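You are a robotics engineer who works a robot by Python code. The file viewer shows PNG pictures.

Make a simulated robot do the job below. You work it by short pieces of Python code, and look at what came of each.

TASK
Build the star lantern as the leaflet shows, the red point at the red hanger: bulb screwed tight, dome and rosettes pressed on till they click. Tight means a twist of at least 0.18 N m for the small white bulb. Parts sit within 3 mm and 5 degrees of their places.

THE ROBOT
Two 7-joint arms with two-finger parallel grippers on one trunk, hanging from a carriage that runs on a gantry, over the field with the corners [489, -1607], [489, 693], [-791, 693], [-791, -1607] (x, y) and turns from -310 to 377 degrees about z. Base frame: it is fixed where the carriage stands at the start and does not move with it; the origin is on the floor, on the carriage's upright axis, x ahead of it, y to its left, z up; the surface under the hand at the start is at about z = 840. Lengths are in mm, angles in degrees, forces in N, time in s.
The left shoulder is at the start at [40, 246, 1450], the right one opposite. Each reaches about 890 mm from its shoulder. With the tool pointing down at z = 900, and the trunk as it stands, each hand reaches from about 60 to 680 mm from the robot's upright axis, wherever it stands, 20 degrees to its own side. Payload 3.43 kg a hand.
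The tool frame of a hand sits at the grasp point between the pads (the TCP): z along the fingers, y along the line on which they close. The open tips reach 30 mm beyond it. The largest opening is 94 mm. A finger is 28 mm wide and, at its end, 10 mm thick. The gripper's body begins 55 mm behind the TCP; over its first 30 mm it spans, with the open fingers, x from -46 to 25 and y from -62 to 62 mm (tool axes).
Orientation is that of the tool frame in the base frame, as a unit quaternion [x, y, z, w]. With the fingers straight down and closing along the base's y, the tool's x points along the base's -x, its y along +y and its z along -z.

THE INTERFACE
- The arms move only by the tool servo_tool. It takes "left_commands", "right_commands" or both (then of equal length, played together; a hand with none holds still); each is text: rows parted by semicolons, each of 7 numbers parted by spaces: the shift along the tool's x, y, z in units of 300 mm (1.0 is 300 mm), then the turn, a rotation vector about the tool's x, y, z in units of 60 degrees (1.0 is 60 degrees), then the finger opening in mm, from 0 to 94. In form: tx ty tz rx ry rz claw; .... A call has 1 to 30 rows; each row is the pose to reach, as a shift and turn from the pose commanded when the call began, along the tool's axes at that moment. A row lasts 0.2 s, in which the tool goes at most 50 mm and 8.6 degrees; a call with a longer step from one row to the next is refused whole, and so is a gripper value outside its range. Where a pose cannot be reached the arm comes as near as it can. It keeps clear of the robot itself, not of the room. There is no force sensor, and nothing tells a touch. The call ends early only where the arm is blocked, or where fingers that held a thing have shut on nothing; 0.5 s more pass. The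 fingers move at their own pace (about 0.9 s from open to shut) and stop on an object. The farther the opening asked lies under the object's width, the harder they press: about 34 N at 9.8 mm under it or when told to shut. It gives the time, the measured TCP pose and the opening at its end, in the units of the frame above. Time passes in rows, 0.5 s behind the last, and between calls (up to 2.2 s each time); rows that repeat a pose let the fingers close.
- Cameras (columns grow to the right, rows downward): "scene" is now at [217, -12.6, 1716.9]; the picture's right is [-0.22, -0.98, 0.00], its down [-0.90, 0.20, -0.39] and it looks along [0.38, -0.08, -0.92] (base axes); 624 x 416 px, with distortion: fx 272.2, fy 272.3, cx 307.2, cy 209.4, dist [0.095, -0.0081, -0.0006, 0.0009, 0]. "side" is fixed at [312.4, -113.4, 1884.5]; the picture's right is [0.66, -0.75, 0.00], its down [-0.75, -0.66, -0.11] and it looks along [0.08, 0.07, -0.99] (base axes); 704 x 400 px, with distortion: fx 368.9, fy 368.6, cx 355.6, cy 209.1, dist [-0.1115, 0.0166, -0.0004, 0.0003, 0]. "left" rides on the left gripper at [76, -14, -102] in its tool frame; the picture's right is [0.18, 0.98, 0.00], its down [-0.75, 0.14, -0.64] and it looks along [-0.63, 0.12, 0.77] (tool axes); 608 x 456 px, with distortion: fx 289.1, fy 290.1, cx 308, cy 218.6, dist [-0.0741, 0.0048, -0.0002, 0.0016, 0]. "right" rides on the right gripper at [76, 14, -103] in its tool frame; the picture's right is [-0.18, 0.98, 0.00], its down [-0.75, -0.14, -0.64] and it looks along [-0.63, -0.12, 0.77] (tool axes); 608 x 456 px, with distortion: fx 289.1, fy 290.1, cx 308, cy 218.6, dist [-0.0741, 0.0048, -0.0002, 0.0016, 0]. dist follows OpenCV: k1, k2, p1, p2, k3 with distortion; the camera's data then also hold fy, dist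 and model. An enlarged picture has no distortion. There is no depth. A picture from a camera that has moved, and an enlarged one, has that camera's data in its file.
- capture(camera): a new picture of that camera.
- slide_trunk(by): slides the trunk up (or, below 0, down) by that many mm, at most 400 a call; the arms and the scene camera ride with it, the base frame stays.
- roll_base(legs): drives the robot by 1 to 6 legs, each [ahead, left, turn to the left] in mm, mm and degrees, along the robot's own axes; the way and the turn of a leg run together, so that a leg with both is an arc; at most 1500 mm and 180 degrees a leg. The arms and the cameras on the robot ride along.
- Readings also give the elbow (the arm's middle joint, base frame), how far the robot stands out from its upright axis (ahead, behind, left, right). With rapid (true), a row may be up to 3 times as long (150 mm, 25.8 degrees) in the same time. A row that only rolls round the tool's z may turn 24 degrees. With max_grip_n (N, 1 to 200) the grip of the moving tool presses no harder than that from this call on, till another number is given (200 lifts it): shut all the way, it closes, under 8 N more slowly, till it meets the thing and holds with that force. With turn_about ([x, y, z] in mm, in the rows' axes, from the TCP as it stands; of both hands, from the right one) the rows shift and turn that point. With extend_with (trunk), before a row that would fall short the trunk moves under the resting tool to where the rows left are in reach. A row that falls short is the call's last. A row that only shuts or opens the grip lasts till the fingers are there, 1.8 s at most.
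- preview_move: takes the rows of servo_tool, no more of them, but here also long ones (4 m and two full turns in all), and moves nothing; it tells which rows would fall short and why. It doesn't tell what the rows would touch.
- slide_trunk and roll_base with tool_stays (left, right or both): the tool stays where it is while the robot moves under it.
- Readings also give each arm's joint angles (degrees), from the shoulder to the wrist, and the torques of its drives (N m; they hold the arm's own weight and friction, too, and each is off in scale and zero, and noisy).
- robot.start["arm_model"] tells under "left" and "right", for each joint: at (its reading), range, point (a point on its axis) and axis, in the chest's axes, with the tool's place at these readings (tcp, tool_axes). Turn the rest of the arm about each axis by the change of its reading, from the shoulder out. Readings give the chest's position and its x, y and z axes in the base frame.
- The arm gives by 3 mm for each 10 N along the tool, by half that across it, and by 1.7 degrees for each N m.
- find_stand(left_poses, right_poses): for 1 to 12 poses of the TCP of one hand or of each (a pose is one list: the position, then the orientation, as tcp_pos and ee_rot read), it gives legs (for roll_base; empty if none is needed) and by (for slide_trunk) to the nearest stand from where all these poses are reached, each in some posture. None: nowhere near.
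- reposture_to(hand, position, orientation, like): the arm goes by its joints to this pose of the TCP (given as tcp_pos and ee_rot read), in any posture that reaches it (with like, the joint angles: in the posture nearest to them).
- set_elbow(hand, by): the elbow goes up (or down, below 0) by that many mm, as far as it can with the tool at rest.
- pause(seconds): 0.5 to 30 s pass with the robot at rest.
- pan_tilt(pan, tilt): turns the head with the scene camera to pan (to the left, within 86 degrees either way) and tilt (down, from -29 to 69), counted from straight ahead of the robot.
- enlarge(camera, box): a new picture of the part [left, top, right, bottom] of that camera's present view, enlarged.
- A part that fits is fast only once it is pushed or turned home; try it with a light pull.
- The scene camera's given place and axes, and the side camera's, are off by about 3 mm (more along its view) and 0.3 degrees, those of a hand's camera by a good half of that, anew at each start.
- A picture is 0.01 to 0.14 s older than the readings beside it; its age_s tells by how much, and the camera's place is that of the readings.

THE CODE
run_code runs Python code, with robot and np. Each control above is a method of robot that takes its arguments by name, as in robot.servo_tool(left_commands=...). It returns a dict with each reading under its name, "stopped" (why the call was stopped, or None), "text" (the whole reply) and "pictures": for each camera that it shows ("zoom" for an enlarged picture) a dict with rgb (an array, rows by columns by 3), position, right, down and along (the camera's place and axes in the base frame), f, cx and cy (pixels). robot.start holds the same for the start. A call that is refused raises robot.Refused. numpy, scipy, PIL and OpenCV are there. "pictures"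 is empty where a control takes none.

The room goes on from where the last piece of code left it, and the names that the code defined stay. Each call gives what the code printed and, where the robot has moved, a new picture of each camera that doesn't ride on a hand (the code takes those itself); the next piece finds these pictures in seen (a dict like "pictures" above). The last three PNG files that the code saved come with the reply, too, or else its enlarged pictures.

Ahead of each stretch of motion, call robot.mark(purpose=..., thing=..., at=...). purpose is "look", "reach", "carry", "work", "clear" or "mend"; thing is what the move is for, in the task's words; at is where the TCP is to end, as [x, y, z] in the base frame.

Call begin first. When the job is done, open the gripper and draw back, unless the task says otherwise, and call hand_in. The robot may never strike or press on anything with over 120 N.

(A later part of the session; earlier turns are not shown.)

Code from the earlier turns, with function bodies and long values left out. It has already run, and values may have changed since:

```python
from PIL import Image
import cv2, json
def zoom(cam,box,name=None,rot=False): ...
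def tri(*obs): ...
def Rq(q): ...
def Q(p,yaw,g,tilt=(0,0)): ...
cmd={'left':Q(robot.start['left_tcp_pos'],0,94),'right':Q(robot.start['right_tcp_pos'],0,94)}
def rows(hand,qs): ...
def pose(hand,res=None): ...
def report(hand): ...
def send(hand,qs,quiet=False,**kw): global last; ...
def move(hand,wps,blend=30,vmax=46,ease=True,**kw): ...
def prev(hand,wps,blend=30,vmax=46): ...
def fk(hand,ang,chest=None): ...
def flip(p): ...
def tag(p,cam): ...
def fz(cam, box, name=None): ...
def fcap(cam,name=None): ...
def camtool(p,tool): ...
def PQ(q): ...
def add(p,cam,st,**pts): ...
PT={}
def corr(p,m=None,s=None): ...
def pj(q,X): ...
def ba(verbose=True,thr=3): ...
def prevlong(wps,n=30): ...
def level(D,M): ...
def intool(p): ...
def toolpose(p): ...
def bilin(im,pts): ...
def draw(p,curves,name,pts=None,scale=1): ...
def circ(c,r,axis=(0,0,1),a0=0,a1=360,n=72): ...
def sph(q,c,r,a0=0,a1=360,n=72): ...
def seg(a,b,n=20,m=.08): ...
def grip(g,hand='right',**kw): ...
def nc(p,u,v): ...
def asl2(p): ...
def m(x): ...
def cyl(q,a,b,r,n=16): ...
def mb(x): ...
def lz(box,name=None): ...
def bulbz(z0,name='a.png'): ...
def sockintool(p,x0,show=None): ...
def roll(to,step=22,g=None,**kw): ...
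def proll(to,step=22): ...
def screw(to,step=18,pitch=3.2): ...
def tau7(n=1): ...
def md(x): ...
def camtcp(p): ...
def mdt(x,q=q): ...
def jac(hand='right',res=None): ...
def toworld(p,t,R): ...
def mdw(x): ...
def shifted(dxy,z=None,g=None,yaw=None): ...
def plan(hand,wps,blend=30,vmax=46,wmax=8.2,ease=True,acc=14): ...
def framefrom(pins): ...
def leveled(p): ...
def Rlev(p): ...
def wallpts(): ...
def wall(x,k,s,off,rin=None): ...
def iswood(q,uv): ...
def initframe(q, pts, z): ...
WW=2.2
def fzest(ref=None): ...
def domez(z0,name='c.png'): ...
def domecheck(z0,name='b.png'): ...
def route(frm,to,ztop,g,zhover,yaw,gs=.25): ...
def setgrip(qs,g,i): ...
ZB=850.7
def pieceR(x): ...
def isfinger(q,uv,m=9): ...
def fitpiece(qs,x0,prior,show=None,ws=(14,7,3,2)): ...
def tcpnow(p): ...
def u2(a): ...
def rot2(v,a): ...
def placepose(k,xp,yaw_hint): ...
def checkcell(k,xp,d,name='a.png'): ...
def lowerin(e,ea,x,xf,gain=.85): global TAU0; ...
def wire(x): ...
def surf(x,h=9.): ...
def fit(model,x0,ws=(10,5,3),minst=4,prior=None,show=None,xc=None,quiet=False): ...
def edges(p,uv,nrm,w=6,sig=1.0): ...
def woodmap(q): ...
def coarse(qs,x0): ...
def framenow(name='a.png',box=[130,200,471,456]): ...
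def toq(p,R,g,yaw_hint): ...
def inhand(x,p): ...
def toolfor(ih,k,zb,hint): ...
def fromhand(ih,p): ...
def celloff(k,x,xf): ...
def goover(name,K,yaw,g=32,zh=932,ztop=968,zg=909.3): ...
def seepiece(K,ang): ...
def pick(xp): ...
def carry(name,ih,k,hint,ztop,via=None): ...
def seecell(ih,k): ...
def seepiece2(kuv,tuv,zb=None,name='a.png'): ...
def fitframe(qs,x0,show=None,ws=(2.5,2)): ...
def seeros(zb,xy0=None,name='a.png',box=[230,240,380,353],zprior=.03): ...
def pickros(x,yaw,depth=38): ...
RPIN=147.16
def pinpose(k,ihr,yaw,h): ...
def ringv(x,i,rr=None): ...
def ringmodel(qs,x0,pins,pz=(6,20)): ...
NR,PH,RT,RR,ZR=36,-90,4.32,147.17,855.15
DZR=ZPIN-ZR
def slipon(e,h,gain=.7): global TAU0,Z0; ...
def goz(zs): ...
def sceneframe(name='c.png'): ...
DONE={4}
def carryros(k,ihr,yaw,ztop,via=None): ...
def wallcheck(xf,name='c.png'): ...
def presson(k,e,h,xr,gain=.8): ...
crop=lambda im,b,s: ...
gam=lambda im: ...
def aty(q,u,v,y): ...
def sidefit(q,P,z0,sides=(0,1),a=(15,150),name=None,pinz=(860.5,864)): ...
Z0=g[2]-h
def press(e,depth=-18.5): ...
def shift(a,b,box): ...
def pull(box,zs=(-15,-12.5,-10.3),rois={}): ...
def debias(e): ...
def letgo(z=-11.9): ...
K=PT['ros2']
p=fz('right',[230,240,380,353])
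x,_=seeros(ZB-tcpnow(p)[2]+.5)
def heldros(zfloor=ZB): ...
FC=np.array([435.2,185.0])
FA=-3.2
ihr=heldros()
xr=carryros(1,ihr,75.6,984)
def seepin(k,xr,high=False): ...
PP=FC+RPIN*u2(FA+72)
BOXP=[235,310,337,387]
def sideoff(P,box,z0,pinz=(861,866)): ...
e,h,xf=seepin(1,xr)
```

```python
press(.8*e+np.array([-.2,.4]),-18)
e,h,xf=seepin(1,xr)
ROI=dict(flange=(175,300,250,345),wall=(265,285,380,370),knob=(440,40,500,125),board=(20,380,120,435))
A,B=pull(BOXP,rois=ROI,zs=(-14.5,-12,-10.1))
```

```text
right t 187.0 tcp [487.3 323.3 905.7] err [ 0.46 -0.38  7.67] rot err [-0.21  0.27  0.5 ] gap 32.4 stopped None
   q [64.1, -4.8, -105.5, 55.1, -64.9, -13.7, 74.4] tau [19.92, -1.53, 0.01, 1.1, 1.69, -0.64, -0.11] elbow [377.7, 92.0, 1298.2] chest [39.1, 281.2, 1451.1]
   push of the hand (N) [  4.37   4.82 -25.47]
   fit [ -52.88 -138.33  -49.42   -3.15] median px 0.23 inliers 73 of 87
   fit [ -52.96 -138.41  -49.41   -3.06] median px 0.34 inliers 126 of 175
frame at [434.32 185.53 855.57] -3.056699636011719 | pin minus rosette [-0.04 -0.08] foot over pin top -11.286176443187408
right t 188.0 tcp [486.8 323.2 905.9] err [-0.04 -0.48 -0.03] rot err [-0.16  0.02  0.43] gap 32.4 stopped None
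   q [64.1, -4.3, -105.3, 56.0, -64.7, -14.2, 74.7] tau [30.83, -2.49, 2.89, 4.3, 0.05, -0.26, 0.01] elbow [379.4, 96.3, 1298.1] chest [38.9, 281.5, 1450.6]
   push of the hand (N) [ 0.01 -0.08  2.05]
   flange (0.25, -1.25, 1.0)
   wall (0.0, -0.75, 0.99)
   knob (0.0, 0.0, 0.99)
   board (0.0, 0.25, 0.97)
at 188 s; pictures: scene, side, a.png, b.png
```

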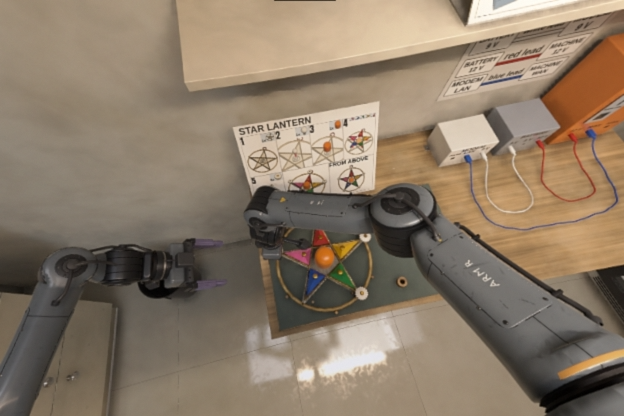

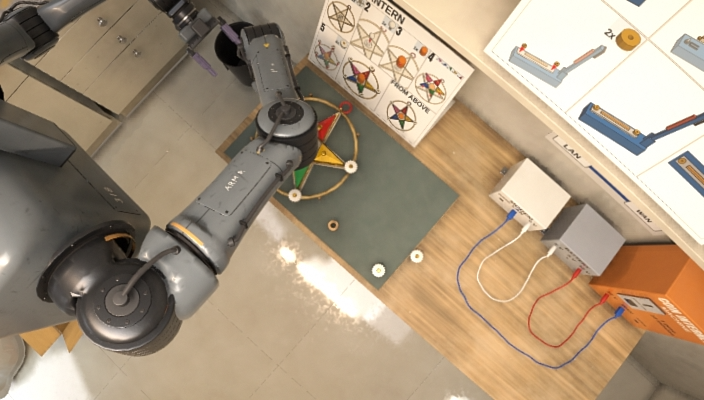

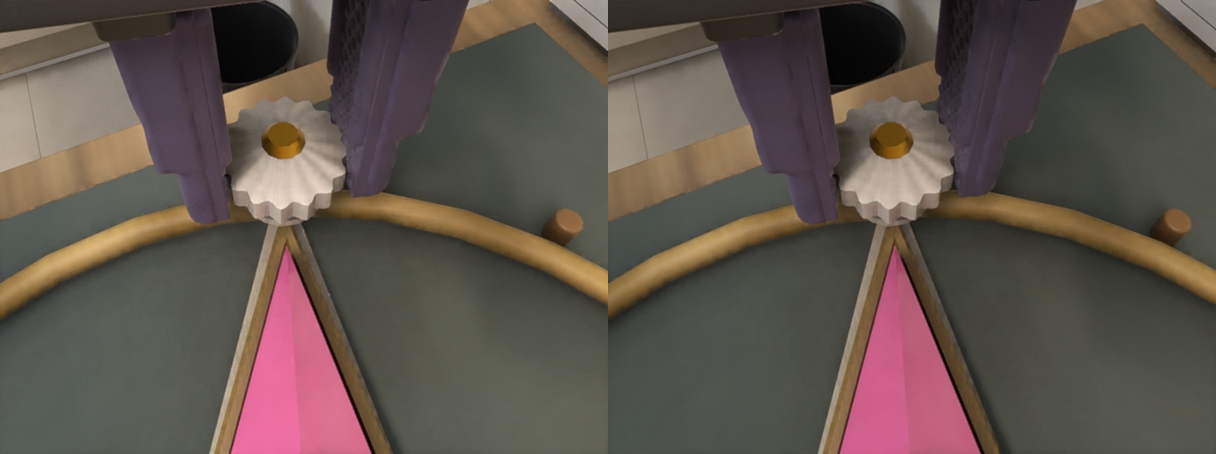

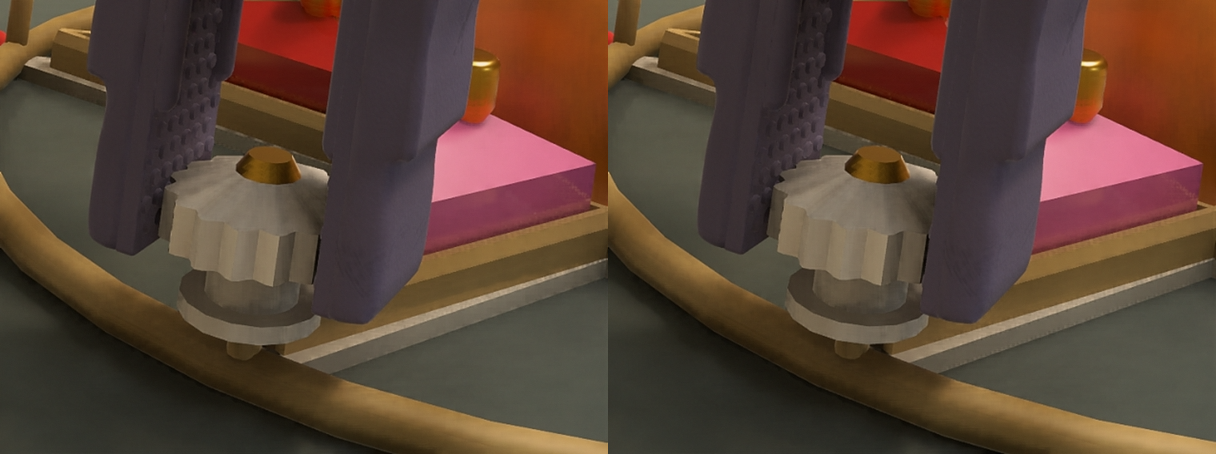

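```python
A,B=pull(BOXP,rois=ROI,zs=(-9.1,))
```

```text
right t 188.6 tcp [486.  324.5 906. ] err [-0.84  0.82 -0.93] rot err [-0.16  0.02  0.43] gap 32.4 stopped None
   q [64.1, -4.4, -105.3, 55.9, -64.8, -14.1, 74.7] tau [31.04, -2.93, 3.22, 4.32, 0.19, -0.24, 0.0] elbow [377.5, 92.6, 1300.4] chest [38.8, 281.4, 1450.8]
   push of the hand (N) [0.17 0.47 2.53]
   flange (-1.5, -2.0, 0.99)
   wall (-1.0, -1.5, 0.99)
   knob (-0.75, -1.25, 1.0)
   board (-4.75, 0.25, 0.97)
at 189 s; pictures: scene, side, a.png, b.png
```

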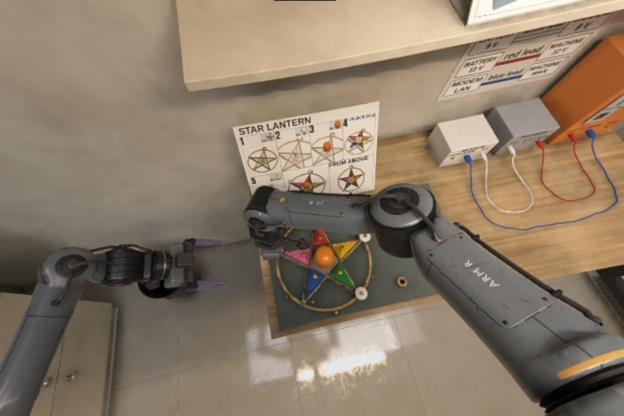

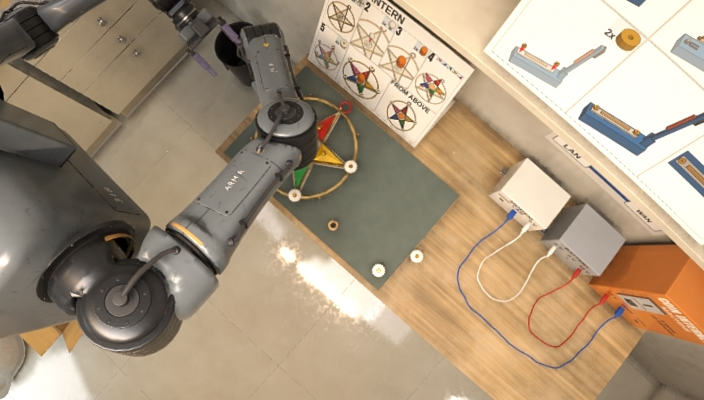

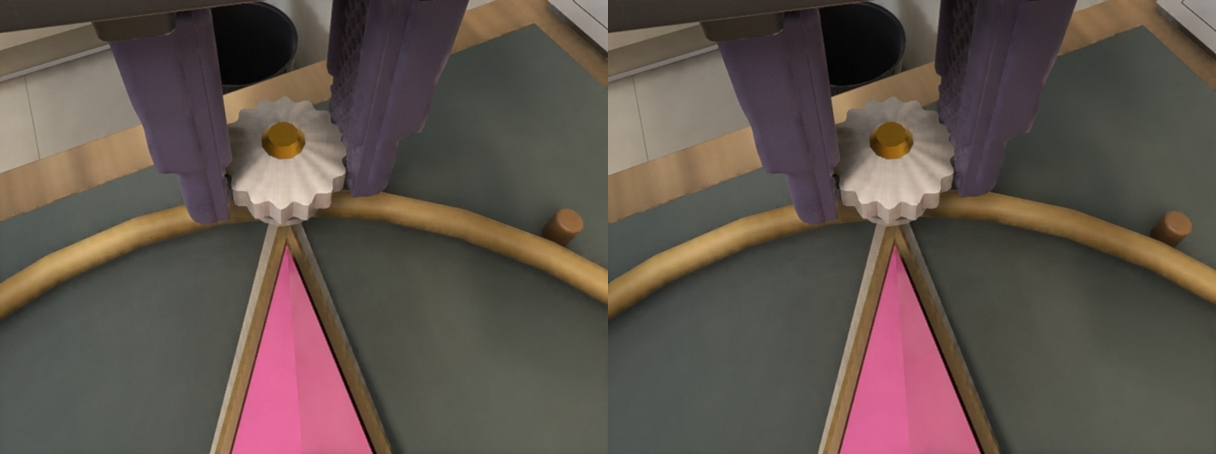

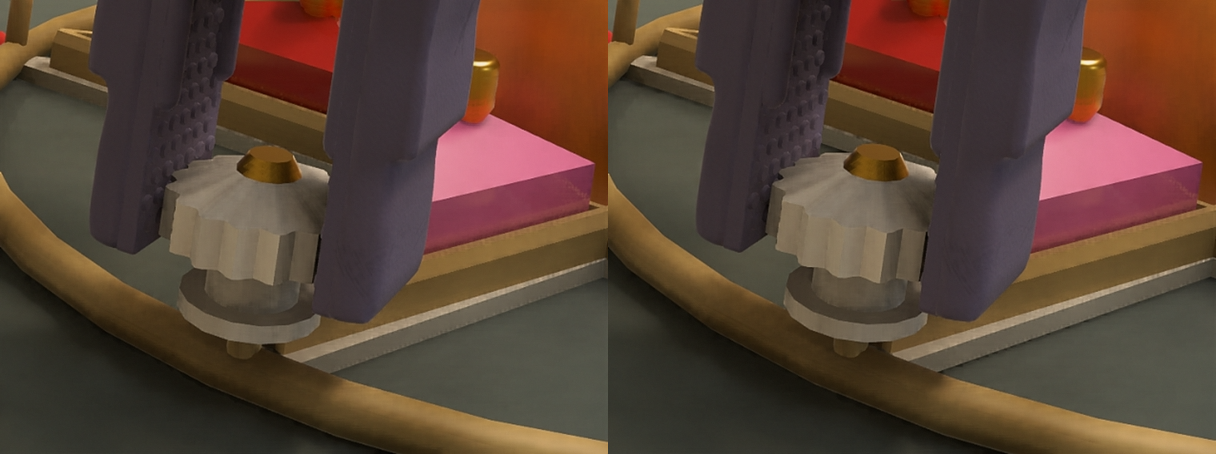

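```python
robot.mark(purpose='clear',thing='rosette',at=[*cmd['right'][:2],975])
grip(50,quiet=True);DONE.add(1)
K=PT['ros3'];BIAS=np.array([1.8,-.7,0.3])
goover('rosette',K,123,g=50,zh=918,ztop=982,zg=889)
p=fz('right',[230,240,380,353]);x,_=seeros(ZB-tcpnow(p)[2]+.5)
tag(zoom('scene',[270,205,378,315],'c.png'),'scene')
lz(BOXP,'b.png')
```

```text
right t 193.9 tcp [ 310.8 -202.7  918.7] err [ 3.32 -0.93  0.7 ] rot err [-0.25  0.26  0.13] gap 49.3 stopped None
   q [66.9, 80.6, -118.8, 103.2, -39.9, -14.1, -16.1] tau [12.06, 5.99, 1.72, 3.84, 0.2, -0.31, -0.09] elbow [151.3, -295.5, 1403.6] chest [38.6, 280.7, 1450.8]
   fit [ -0.49   1.26 -67.17] median px 0.26 inliers 143 of 144
at 194 s; pictures: scene, side, a.png, c.png, b.png
```

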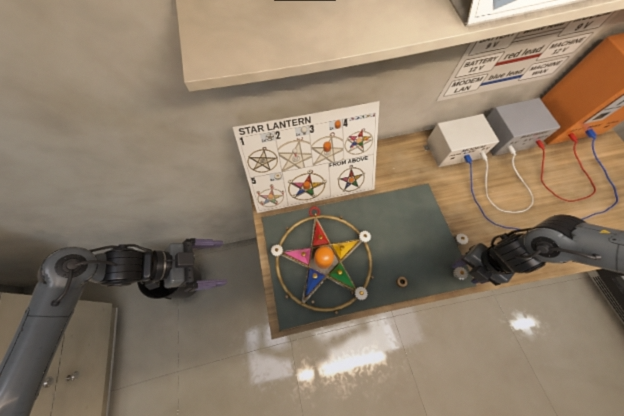

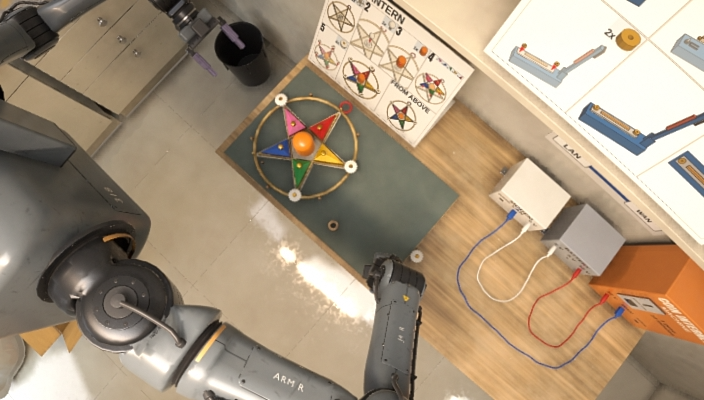

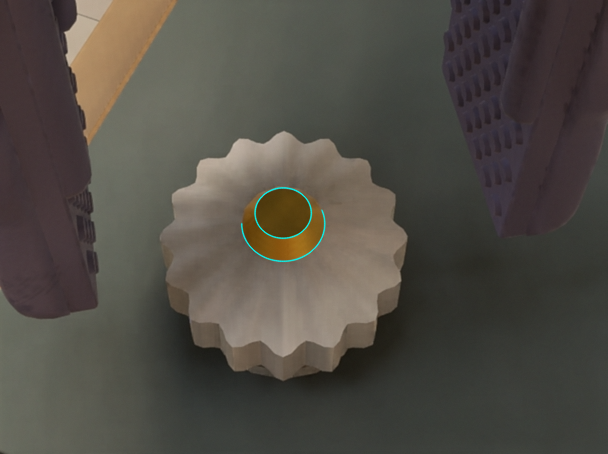

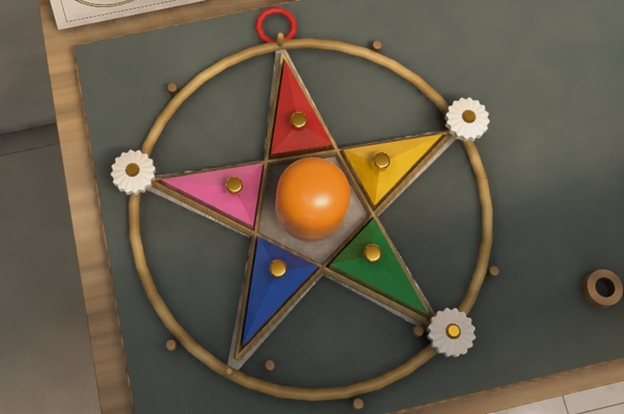

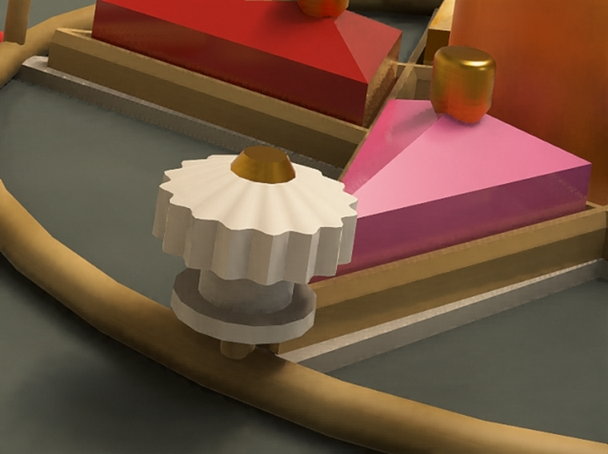

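```python
FC=np.array([435.1,185.5]);FA=-3.25;BIAS=np.array([1.2,0,0.3])
pickros(x,123.8,depth=37.3)
ihr=heldros()
xr=carryros(2,ihr,120.6,955)
e,h,xf=seepin(2,xr)
BOXB=[375,310,477,387]
lz(BOXB,'c.png')
```

```text
right t 196.1 tcp [ 308.5 -201.3  888.9] err [ 1.75 -0.61  0.77] rot err [ 0.21  0.15 -0.11] gap 32.8 stopped None
   q [66.3, 76.3, -123.6, 98.9, -34.1, -12.6, -16.1] tau [13.23, 5.62, 1.31, 3.5, 0.07, -0.23, -0.07] elbow [169.8, -284.4, 1392.0] chest [40.4, 281.6, 1449.7]
   fit [  0.52  -0.5  -37.63] median px 0.28 inliers 138 of 144
raw -38.5294073031605 in hand [ 0.89 -0.12 37.63]
right t 200.2 tcp [320.2 280.  919.9] err [0.82 0.69 0.32] rot err [-0.11 -0.2  -0.09] gap 32.8 stopped None
   q [62.1, 8.7, -110.5, 97.3, -68.8, -30.6, 57.5] tau [22.22, -1.3, 3.3, 6.83, -0.04, -0.33, -0.03] elbow [377.9, 12.0, 1280.7] chest [40.4, 281.6, 1450.2]
   fit [  0.54  -0.58 -37.62] median px 0.27 inliers 139 of 144
   fit [114.74 -93.33 -64.1   -3.26] median px 0.25 inliers 60 of 70
   fit [114.64 -93.33 -64.23  -3.18] median px 0.27 inliers 115 of 124
frame at [434.38 186.54 855.32] -3.182993829511664 | pin minus rosette [0.03 0.23] foot over pin top 3.5032133736671653
at 200 s; pictures: scene, side, b.png, a.png, c.png
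```

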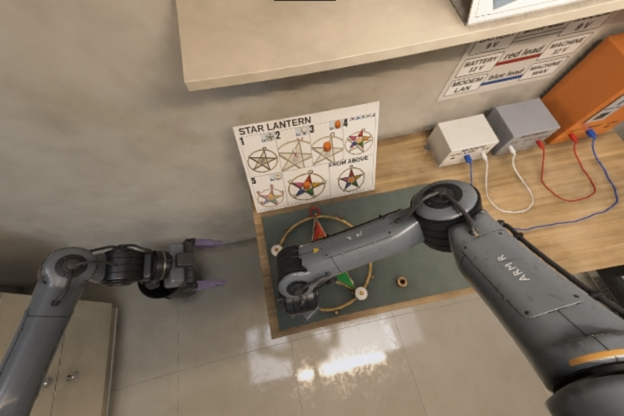

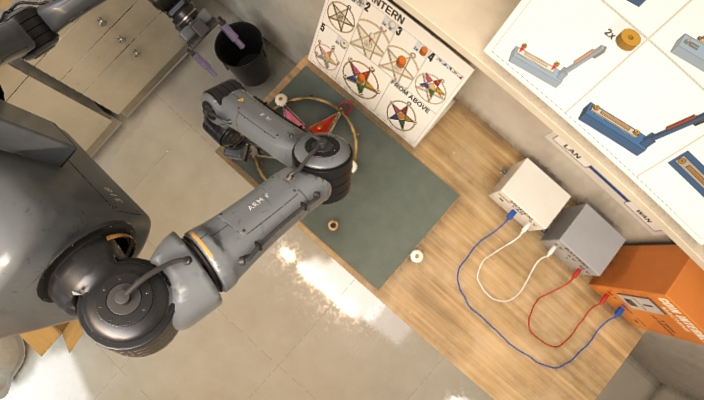

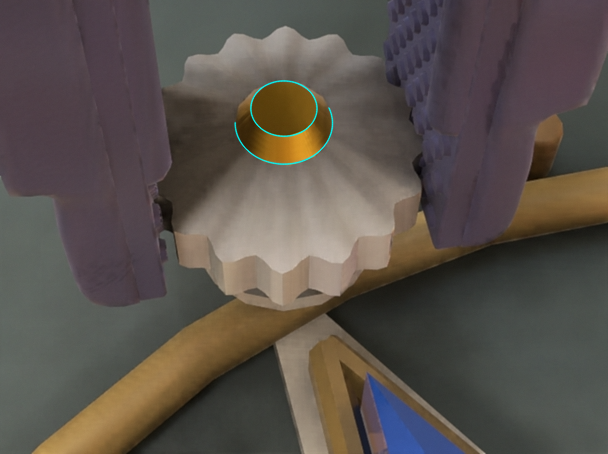

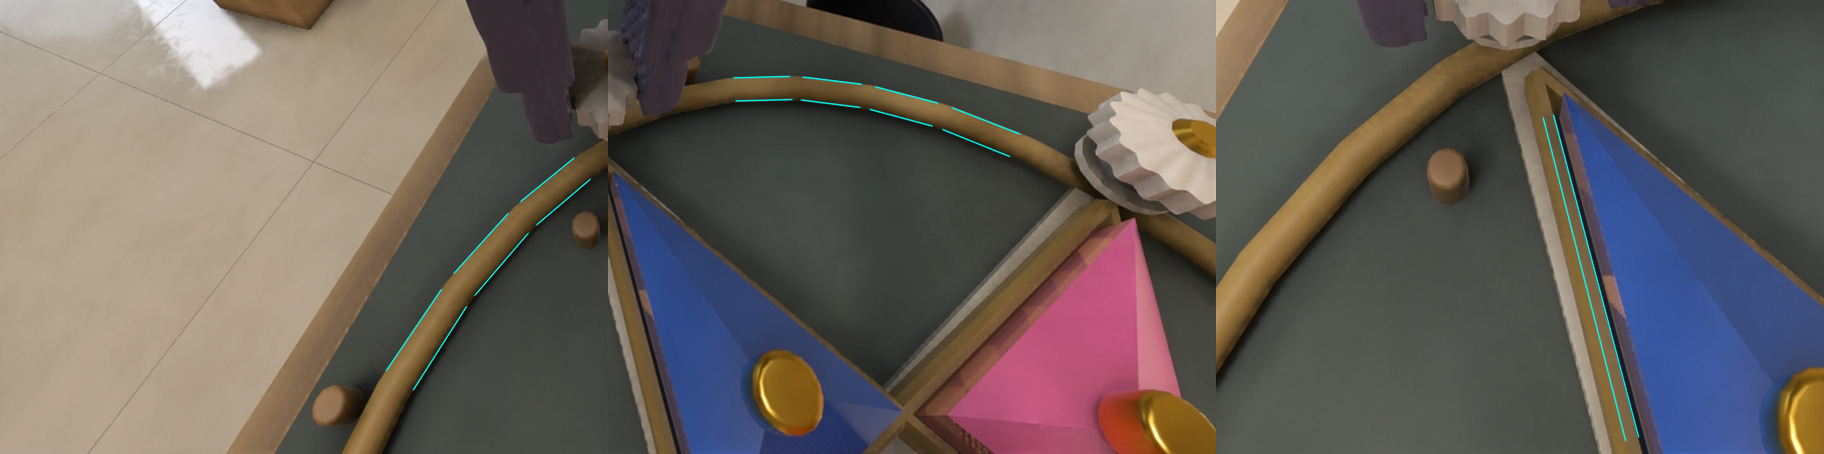

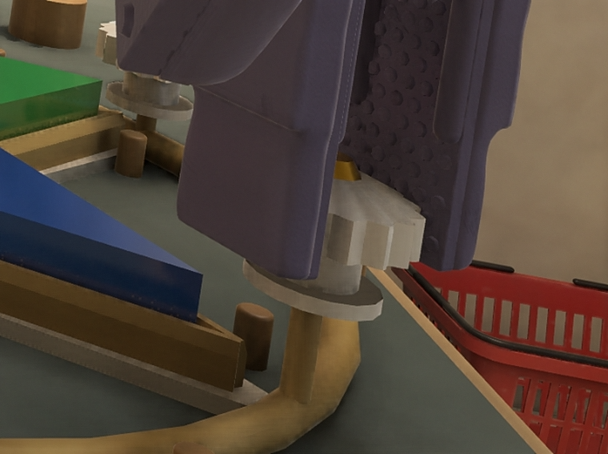

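```python
F=slipon(e,h,.8)
e,h,xf=seepin(2,xr)
if F[2]>-7 and h<-3.3:
    press(.8*e+np.array([-.3,-.3]),-17.5)
    e,h,xf=seepin(2,xr)
    ROI=dict(flange=(320,340,385,385),wall=(170,255,245,400),peg=(110,125,152,180),stand=(18,18,85,55))
    A,B=pull(BOXB,rois=ROI,zs=(-14.5,-12,-9.6))
```

```text
right t 201.1 tcp [320.2 278.5 912.4] err [ 0.8  -0.99  1.33] rot err [-0.11 -0.2  -0.09] gap 32.8 stopped None
   q [61.5, 8.5, -111.0, 96.0, -67.6, -30.9, 56.2] tau [22.53, -2.08, 3.04, 6.78, 0.15, -0.27, -0.09] elbow [373.4, 13.6, 1278.4] chest [40.4, 281.6, 1450.2]
   push of the hand (N) [-0.2   0.81 -0.86]
   fit [114.64 -93.08 -56.41  -3.23] median px 0.26 inliers 59 of 70
   fit [114.54 -93.1  -56.54  -3.11] median px 0.27 inliers 110 of 124
frame at [434.49 185.87 855.37] -3.111769552542869 | pin minus rosette [-0.18  0.32] foot over pin top -4.18389802314536
right t 202.1 tcp [320.1 277.8 905.9] err [ 1.15 -1.65  7.33] rot err [-0.1   0.06  0.17] gap 32.8 stopped None
   q [60.8, 8.5, -111.3, 94.9, -66.7, -30.8, 54.9] tau [17.7, -1.1, 0.91, 3.47, 0.78, -0.43, -0.07] elbow [369.2, 15.7, 1273.3] chest [39.6, 281.5, 1450.2]
   push of the hand (N) [  0.97   3.56 -17.88]
   fit [114.89 -92.73 -50.04  -3.18] median px 0.32 inliers 56 of 70
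   fit [114.76 -92.83 -50.17  -3.02] median px 0.27 inliers 107 of 123
frame at [434.14 186.17 855.4 ] -3.0208047737732766 | pin minus rosette [-0.11  0.4 ] foot over pin top -10.552580254567843
right t 203.0 tcp [320.1 278.2 906.7] err [ 1.15 -1.25  0.23] rot err [0.06 0.1  0.17] gap 32.8 stopped None
   q [60.9, 8.7, -111.1, 95.3, -66.9, -30.8, 55.0] tau [23.72, -1.9, 3.54, 7.66, 0.12, -0.2, -0.04] elbow [369.8, 12.0, 1274.5] chest [39.4, 281.7, 1449.8]
   push of the hand (N) [-0.46  0.51  2.57]
   flange (-0.5, -7.25, 0.98)
   wall (0.0, -6.0, 0.99)
   peg (-1.75, -0.5, 0.95)
   stand (-1.25, 0.0, 0.99)
at 203 s; pictures: scene, side, a.png, b.png
```

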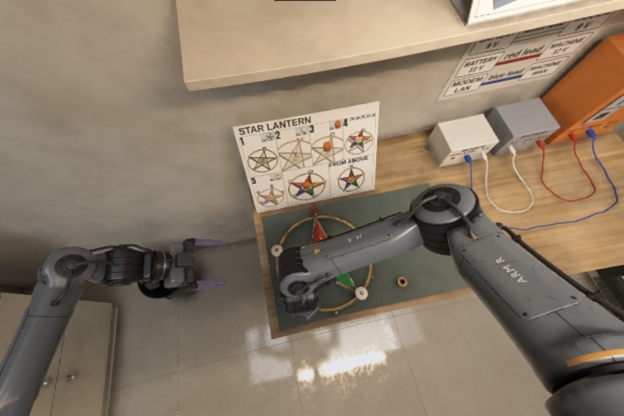

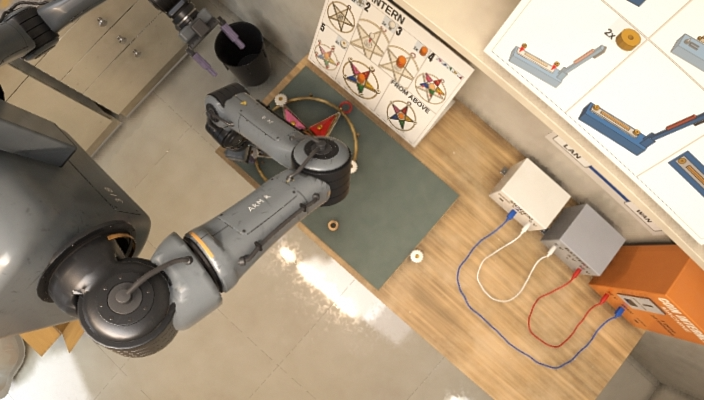

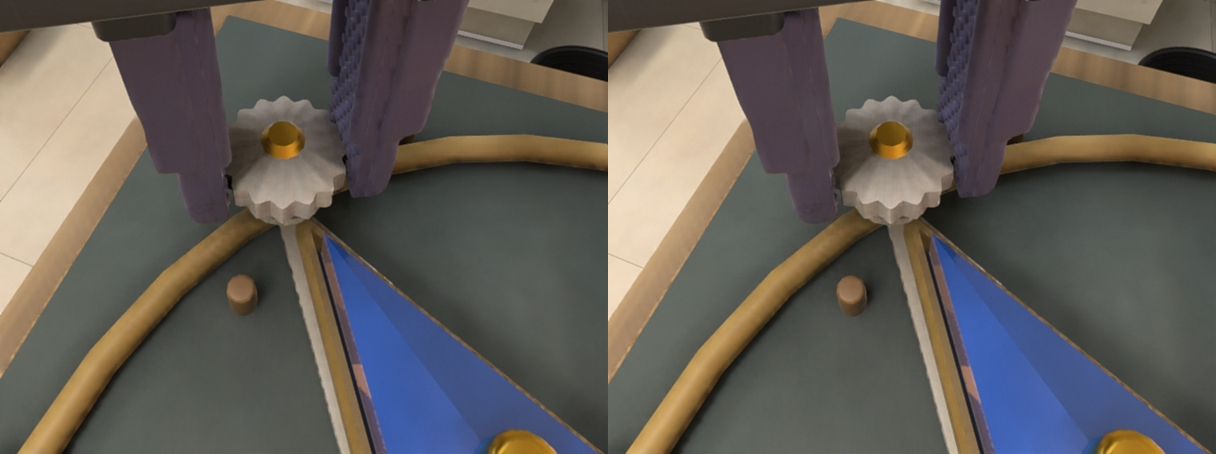

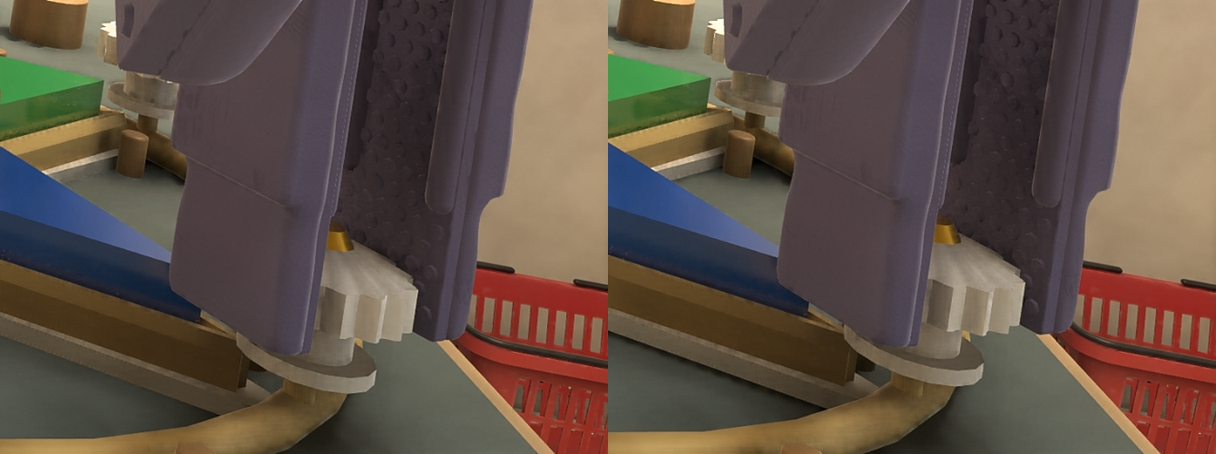

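```python
letgo(-11.0);DONE.add(2)
K=PT['ros5'];BIAS=np.array([2.2,-.7,0.3])
goover('rosette',K,90,g=50,zh=908,ztop=958,zg=880)
ZT=841.0
p=fz('right',[230,240,380,353]);x,_=seeros(ZT-tcpnow(p)[2]+.5)
tag(zoom('scene',[270,205,378,315],'c.png'),'scene')
lz(BOXB,'b.png')
```

```text
push of the hand (N) [-0.56  0.81  0.19]
right t 208.5 tcp [ 407.5 -255.7  908.5] err [2.01 1.06 0.5 ] rot err [-0.16  0.    0.32] gap 49.5 stopped None
   q [69.5, 69.1, -117.4, 80.4, -43.0, -0.2, 12.8] tau [18.69, 5.37, 1.91, 0.63, 0.15, -0.33, -0.03] elbow [212.7, -268.8, 1382.7] chest [38.9, 282.6, 1449.5]
   fit [  0.91  -0.32 -66.37] median px 0.27 inliers 142 of 144
at 208 s; pictures: scene, side, a.png, c.png, b.png
```

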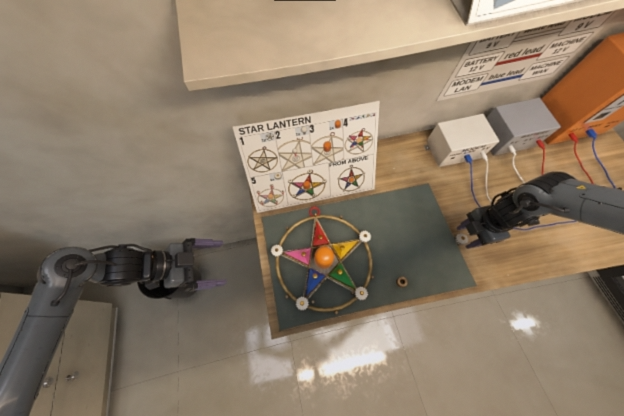

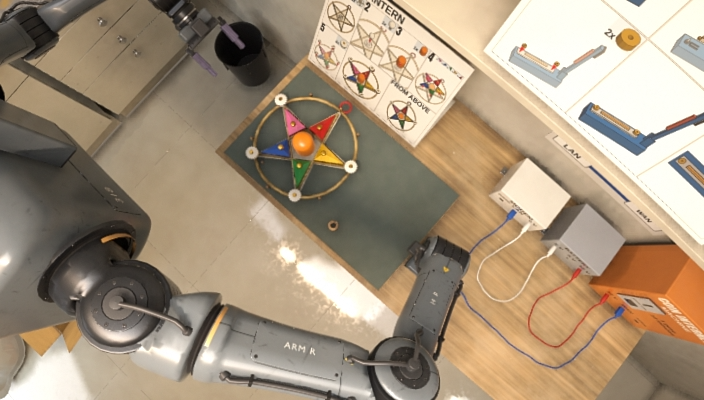

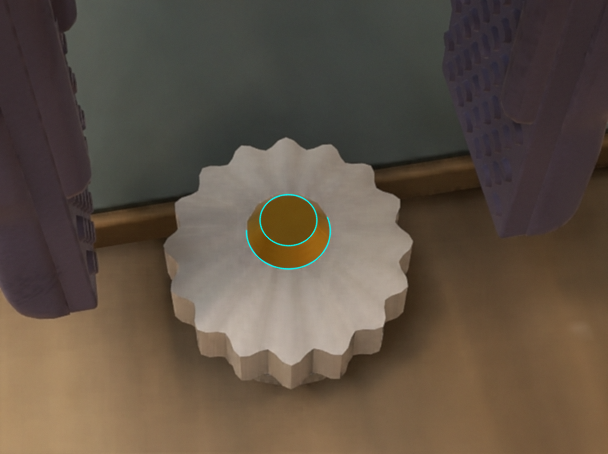

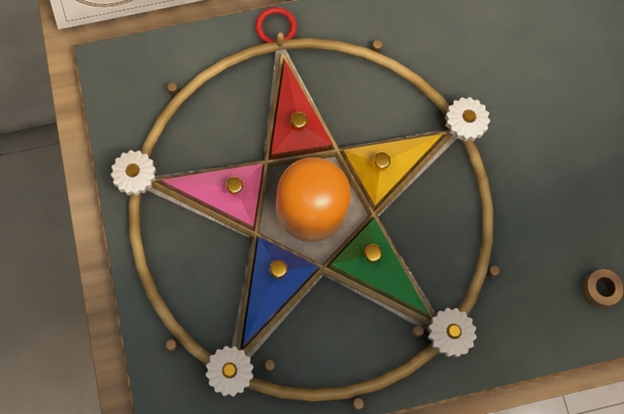

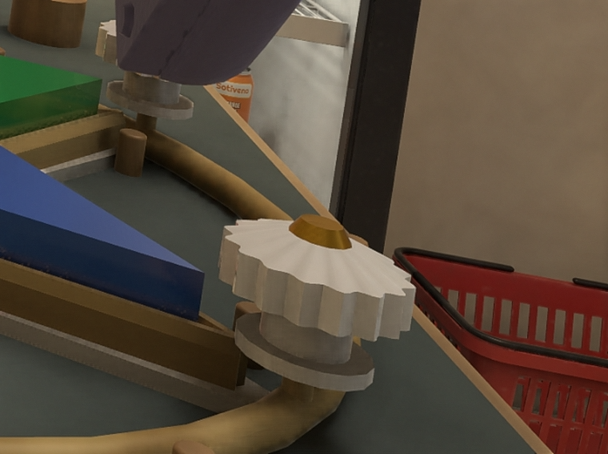

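```python
FC=np.array([434.8,185.5]);FA=-3.1;BIAS=np.array([1.2,0,0.3])
pickros(x,90,depth=39)
ihr=heldros(ZT)
xr=carryros(0,ihr,166,952)
e,h,xf=seepin(0,xr)
BOXR=[190,275,292,352]
lz(BOXR,'c.png')
```

```text
right t 210.4 tcp [ 406.6 -256.3  882.8] err [0.59 0.57 2.17] rot err [-0.16  0.    0.32] gap 32.6 stopped None
   q [65.7, 66.0, -117.5, 76.1, -39.5, 1.0, 13.0] tau [18.9, 5.72, 1.64, 0.33, 0.1, -0.22, -0.03] elbow [222.7, -260.2, 1370.9] chest [38.9, 282.6, 1449.4]
   fit [  0.23   0.48 -41.17] median px 0.26 inliers 140 of 143
raw -42.06614325802536 in hand [-0.57 -0.18 41.17]
right t 214.2 tcp [581.8 178.6 923.1] err [ 0.75  1.37 -0.02] rot err [0.01 0.11 0.33] gap 32.6 stopped None
   q [74.7, 7.8, -118.4, 55.6, -56.4, 3.6, -23.4] tau [34.27, -0.11, 2.06, 0.6, 0.14, -0.31, -0.02] elbow [402.8, 18.8, 1345.6] chest [39.1, 282.0, 1449.4]
   fit [ -0.47   0.33 -41.16] median px 0.25 inliers 142 of 144
   fit [-147.55    7.56  -68.4    -3.1 ] median px 0.27 inliers 66 of 70
frame at [434.31 185.92 855.13] -3.0972931035868836 | pin minus rosette [-0.14 -0.72] foot over pin top 4.140154357786599
at 214 s; pictures: scene, side, b.png, a.png, c.png
```

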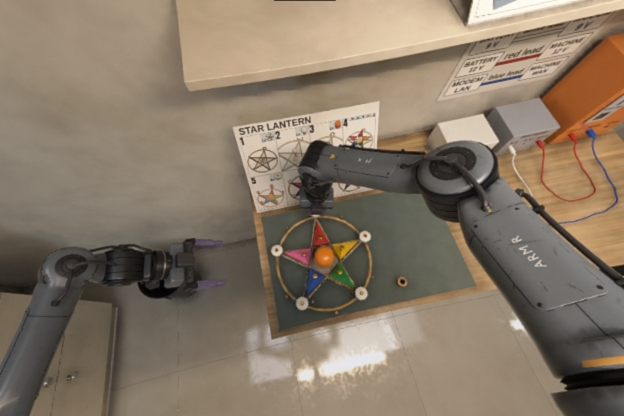

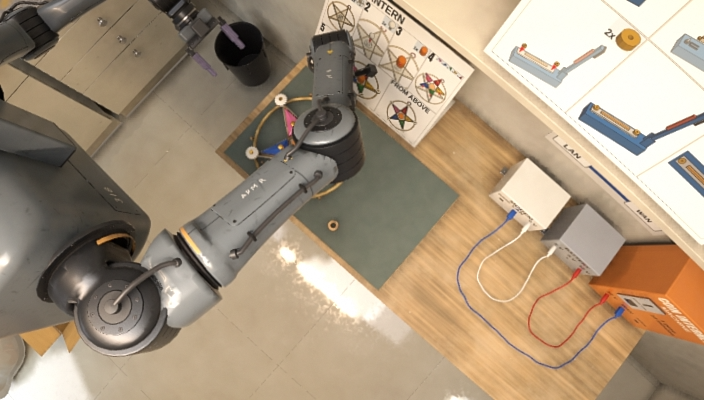

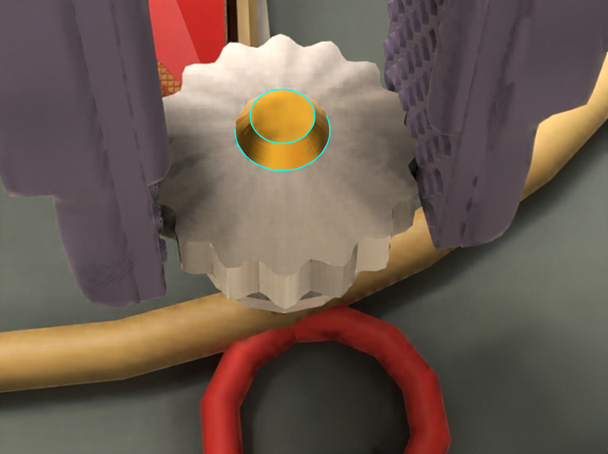

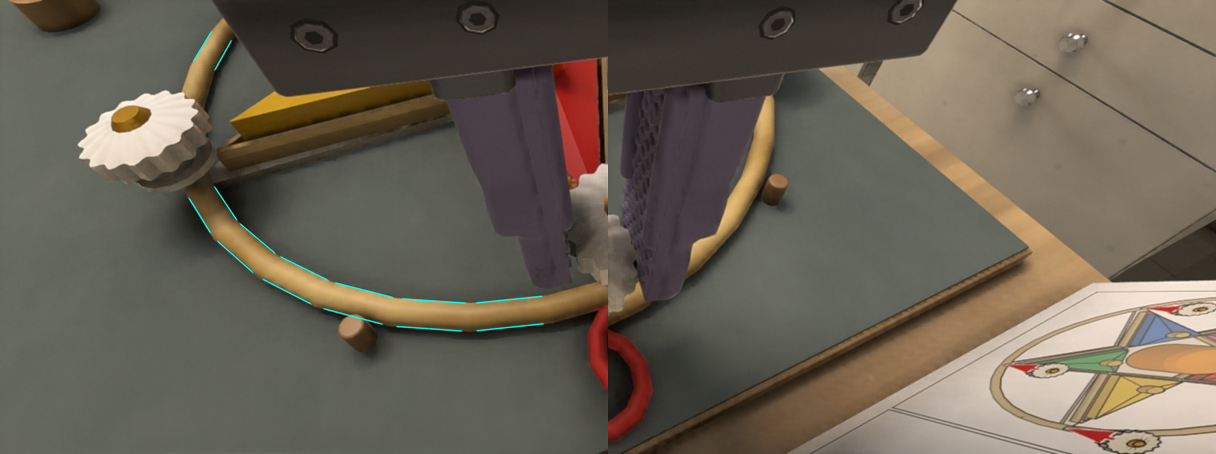

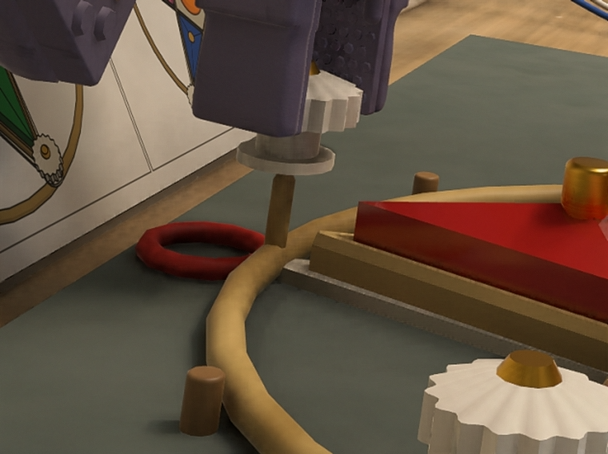

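```python
F=slipon(e,h,.8)
e,h,xf=seepin(0,xr)
if F[2]>-7 and h<-3.3:
    off=h+5
    press(.6*e+np.array([-.3,.3]),-18.5)
    xr2,_=seeros(xr[2],xr[:2],name='c.png')
    e,h,xf=seepin(0,xr)
    ROI=dict(flange=(228,195,330,240),wall=(300,235,380,300),peg=(178,360,232,436),knob=(555,150,592,222))
    zp=h-.5*off+1.6;print('pull to',zp)
    A,B=pull(BOXR,rois=ROI,zs=(-15.5,-13,zp))
```

```text
right t 215.3 tcp [583.1 177.3 913.1] err [ 2.16  0.65 -0.88] rot err [0.26 0.2  0.33] gap 32.6 stopped None
   q [73.6, 7.1, -118.9, 53.5, -55.6, 4.1, -24.3] tau [33.69, 0.03, 1.78, -0.44, -0.03, -0.37, -0.08] elbow [401.6, 24.1, 1339.4] chest [39.0, 282.1, 1449.3]
   push of the hand (N) [ 0.06 -0.75 -0.62]
   fit [-147.43    9.11  -58.63   -3.1 ] median px 0.26 inliers 58 of 59
frame at [434.66 186.39 855.07] -3.096280290298032 | pin minus rosette [-0.02  0.83] foot over pin top -5.635112305459273
right t 216.5 tcp [581.5 177.1 908.5] err [ 0.87 -0.35  8.02] rot err [-0.1   0.13  0.22] gap 32.6 stopped None
   q [72.8, 6.3, -119.1, 52.0, -55.3, 4.2, -24.6] tau [23.9, 0.22, 0.22, -0.56, 1.58, -0.87, -0.05] elbow [399.7, 26.2, 1337.1] chest [39.3, 281.6, 1449.6]
   push of the hand (N) [  5.68   2.54 -24.  ]
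   fit [ -0.53   0.31 -41.17] median px 0.26 inliers 144 of 144
   fit [-147.16    8.36  -53.17   -3.04] median px 0.25 inliers 65 of 69
frame at [434.29 185.54 855.09] -3.041638778697892 | pin minus rosette [0.26 0.21] foot over pin top -11.092445151496129
pull to -9.174888998766493
right t 217.3 tcp [581.1 176.3 908.9] err [ 0.47 -1.15 -0.9 ] rot err [-0.01 -0.11  0.33] gap 32.6 stopped None
   q [73.1, 7.1, -118.9, 53.2, -55.2, 3.6, -24.4] tau [34.25, -0.23, 2.35, 0.38, 0.08, -0.12, -0.07] elbow [397.7, 19.2, 1335.3] chest [39.2, 281.9, 1449.1]
   push of the hand (N) [-0.7   0.23  1.  ]
   flange (2.0, -6.0, 0.98)
   wall (1.5, -5.75, 0.95)
   peg (0.25, -0.75, 0.97)
   knob (0.75, -4.0, 1.0)
at 217 s; pictures: scene, side, c.png, a.png, b.png
```

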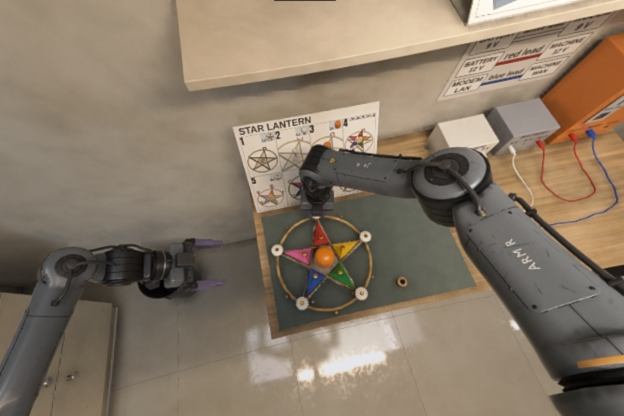

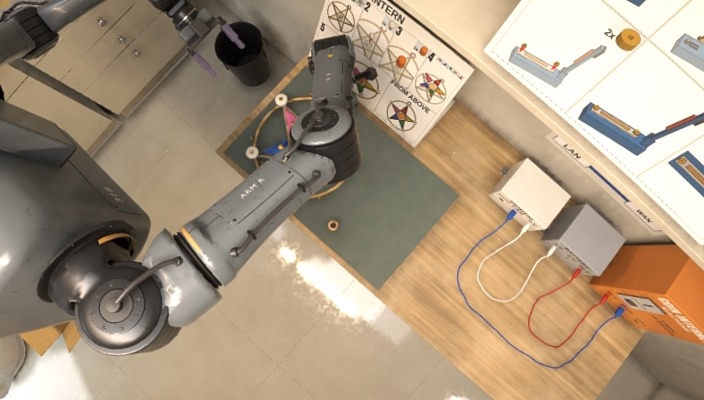

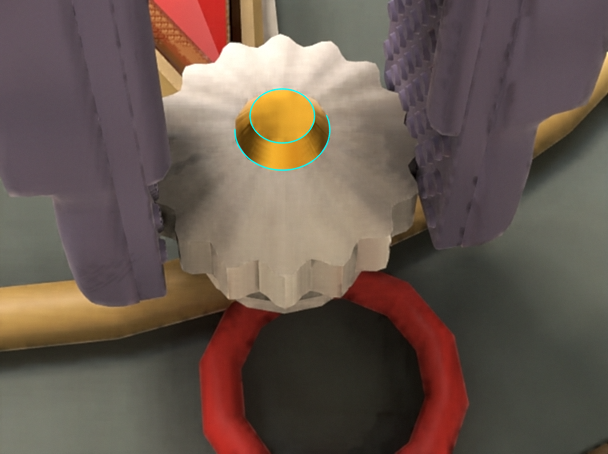

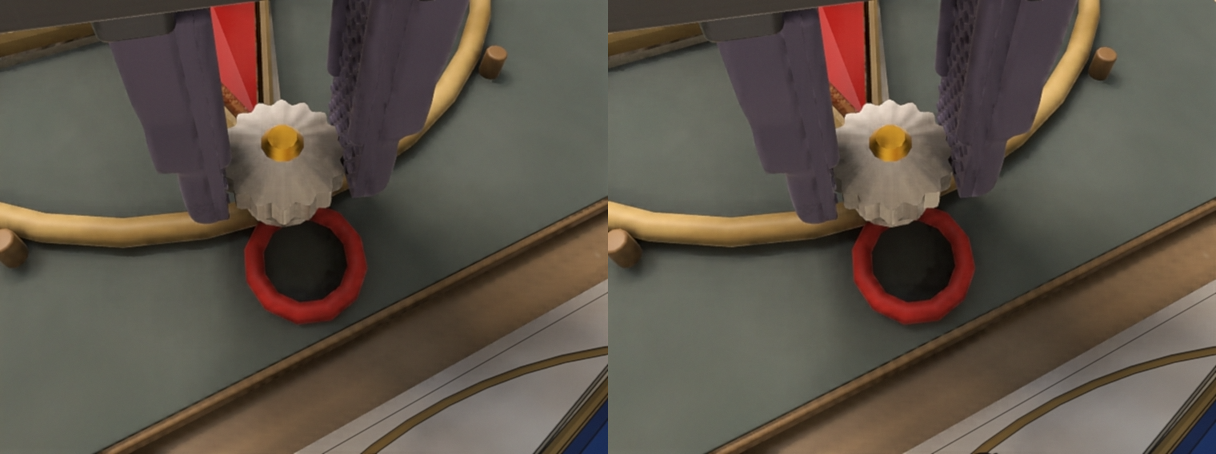

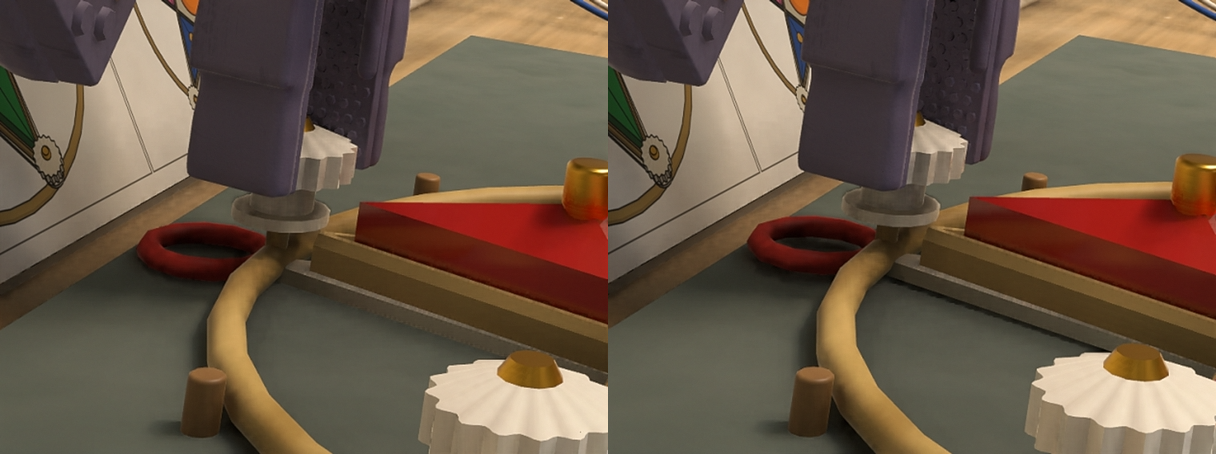

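```python
q=cmd['right'].copy();q[2]=Z0-11.0;send('right',[q],quiet=True)
robot.mark(purpose='clear',thing='star lantern',at=[470,-130,1040])
grip(52,quiet=True)
c=cmd['right'];a=c.copy();a[2]=970
qs=plan('right',[(a,30),Q([470,-130,1040],140,52)],blend=25);send('right',setgrip(qs,94,4))
Z1=tag(zoom('scene',[268,200,382,318],'a.png'),'scene')
Z2=tag(zoom('side',[240,85,370,210],'b.png'),'side')
Z3=lz([205,262,450,410],'c.png')
```

```text
right t 221.9 tcp [ 472.4 -130.2 1039.5] err [ 2.4 -0.2 -0.5] rot err [0.25 0.03 0.23] gap 93.9 stopped None
   q [91.7, 64.0, -119.1, 99.1, -62.5, -3.4, -16.0] tau [22.47, -0.37, 3.75, 1.4, 0.04, -0.26, -0.06] elbow [256.0, -255.3, 1439.6] chest [39.1, 282.0, 1449.6]
at 222 s; pictures: scene, side, a.png, b.png, c.png
```

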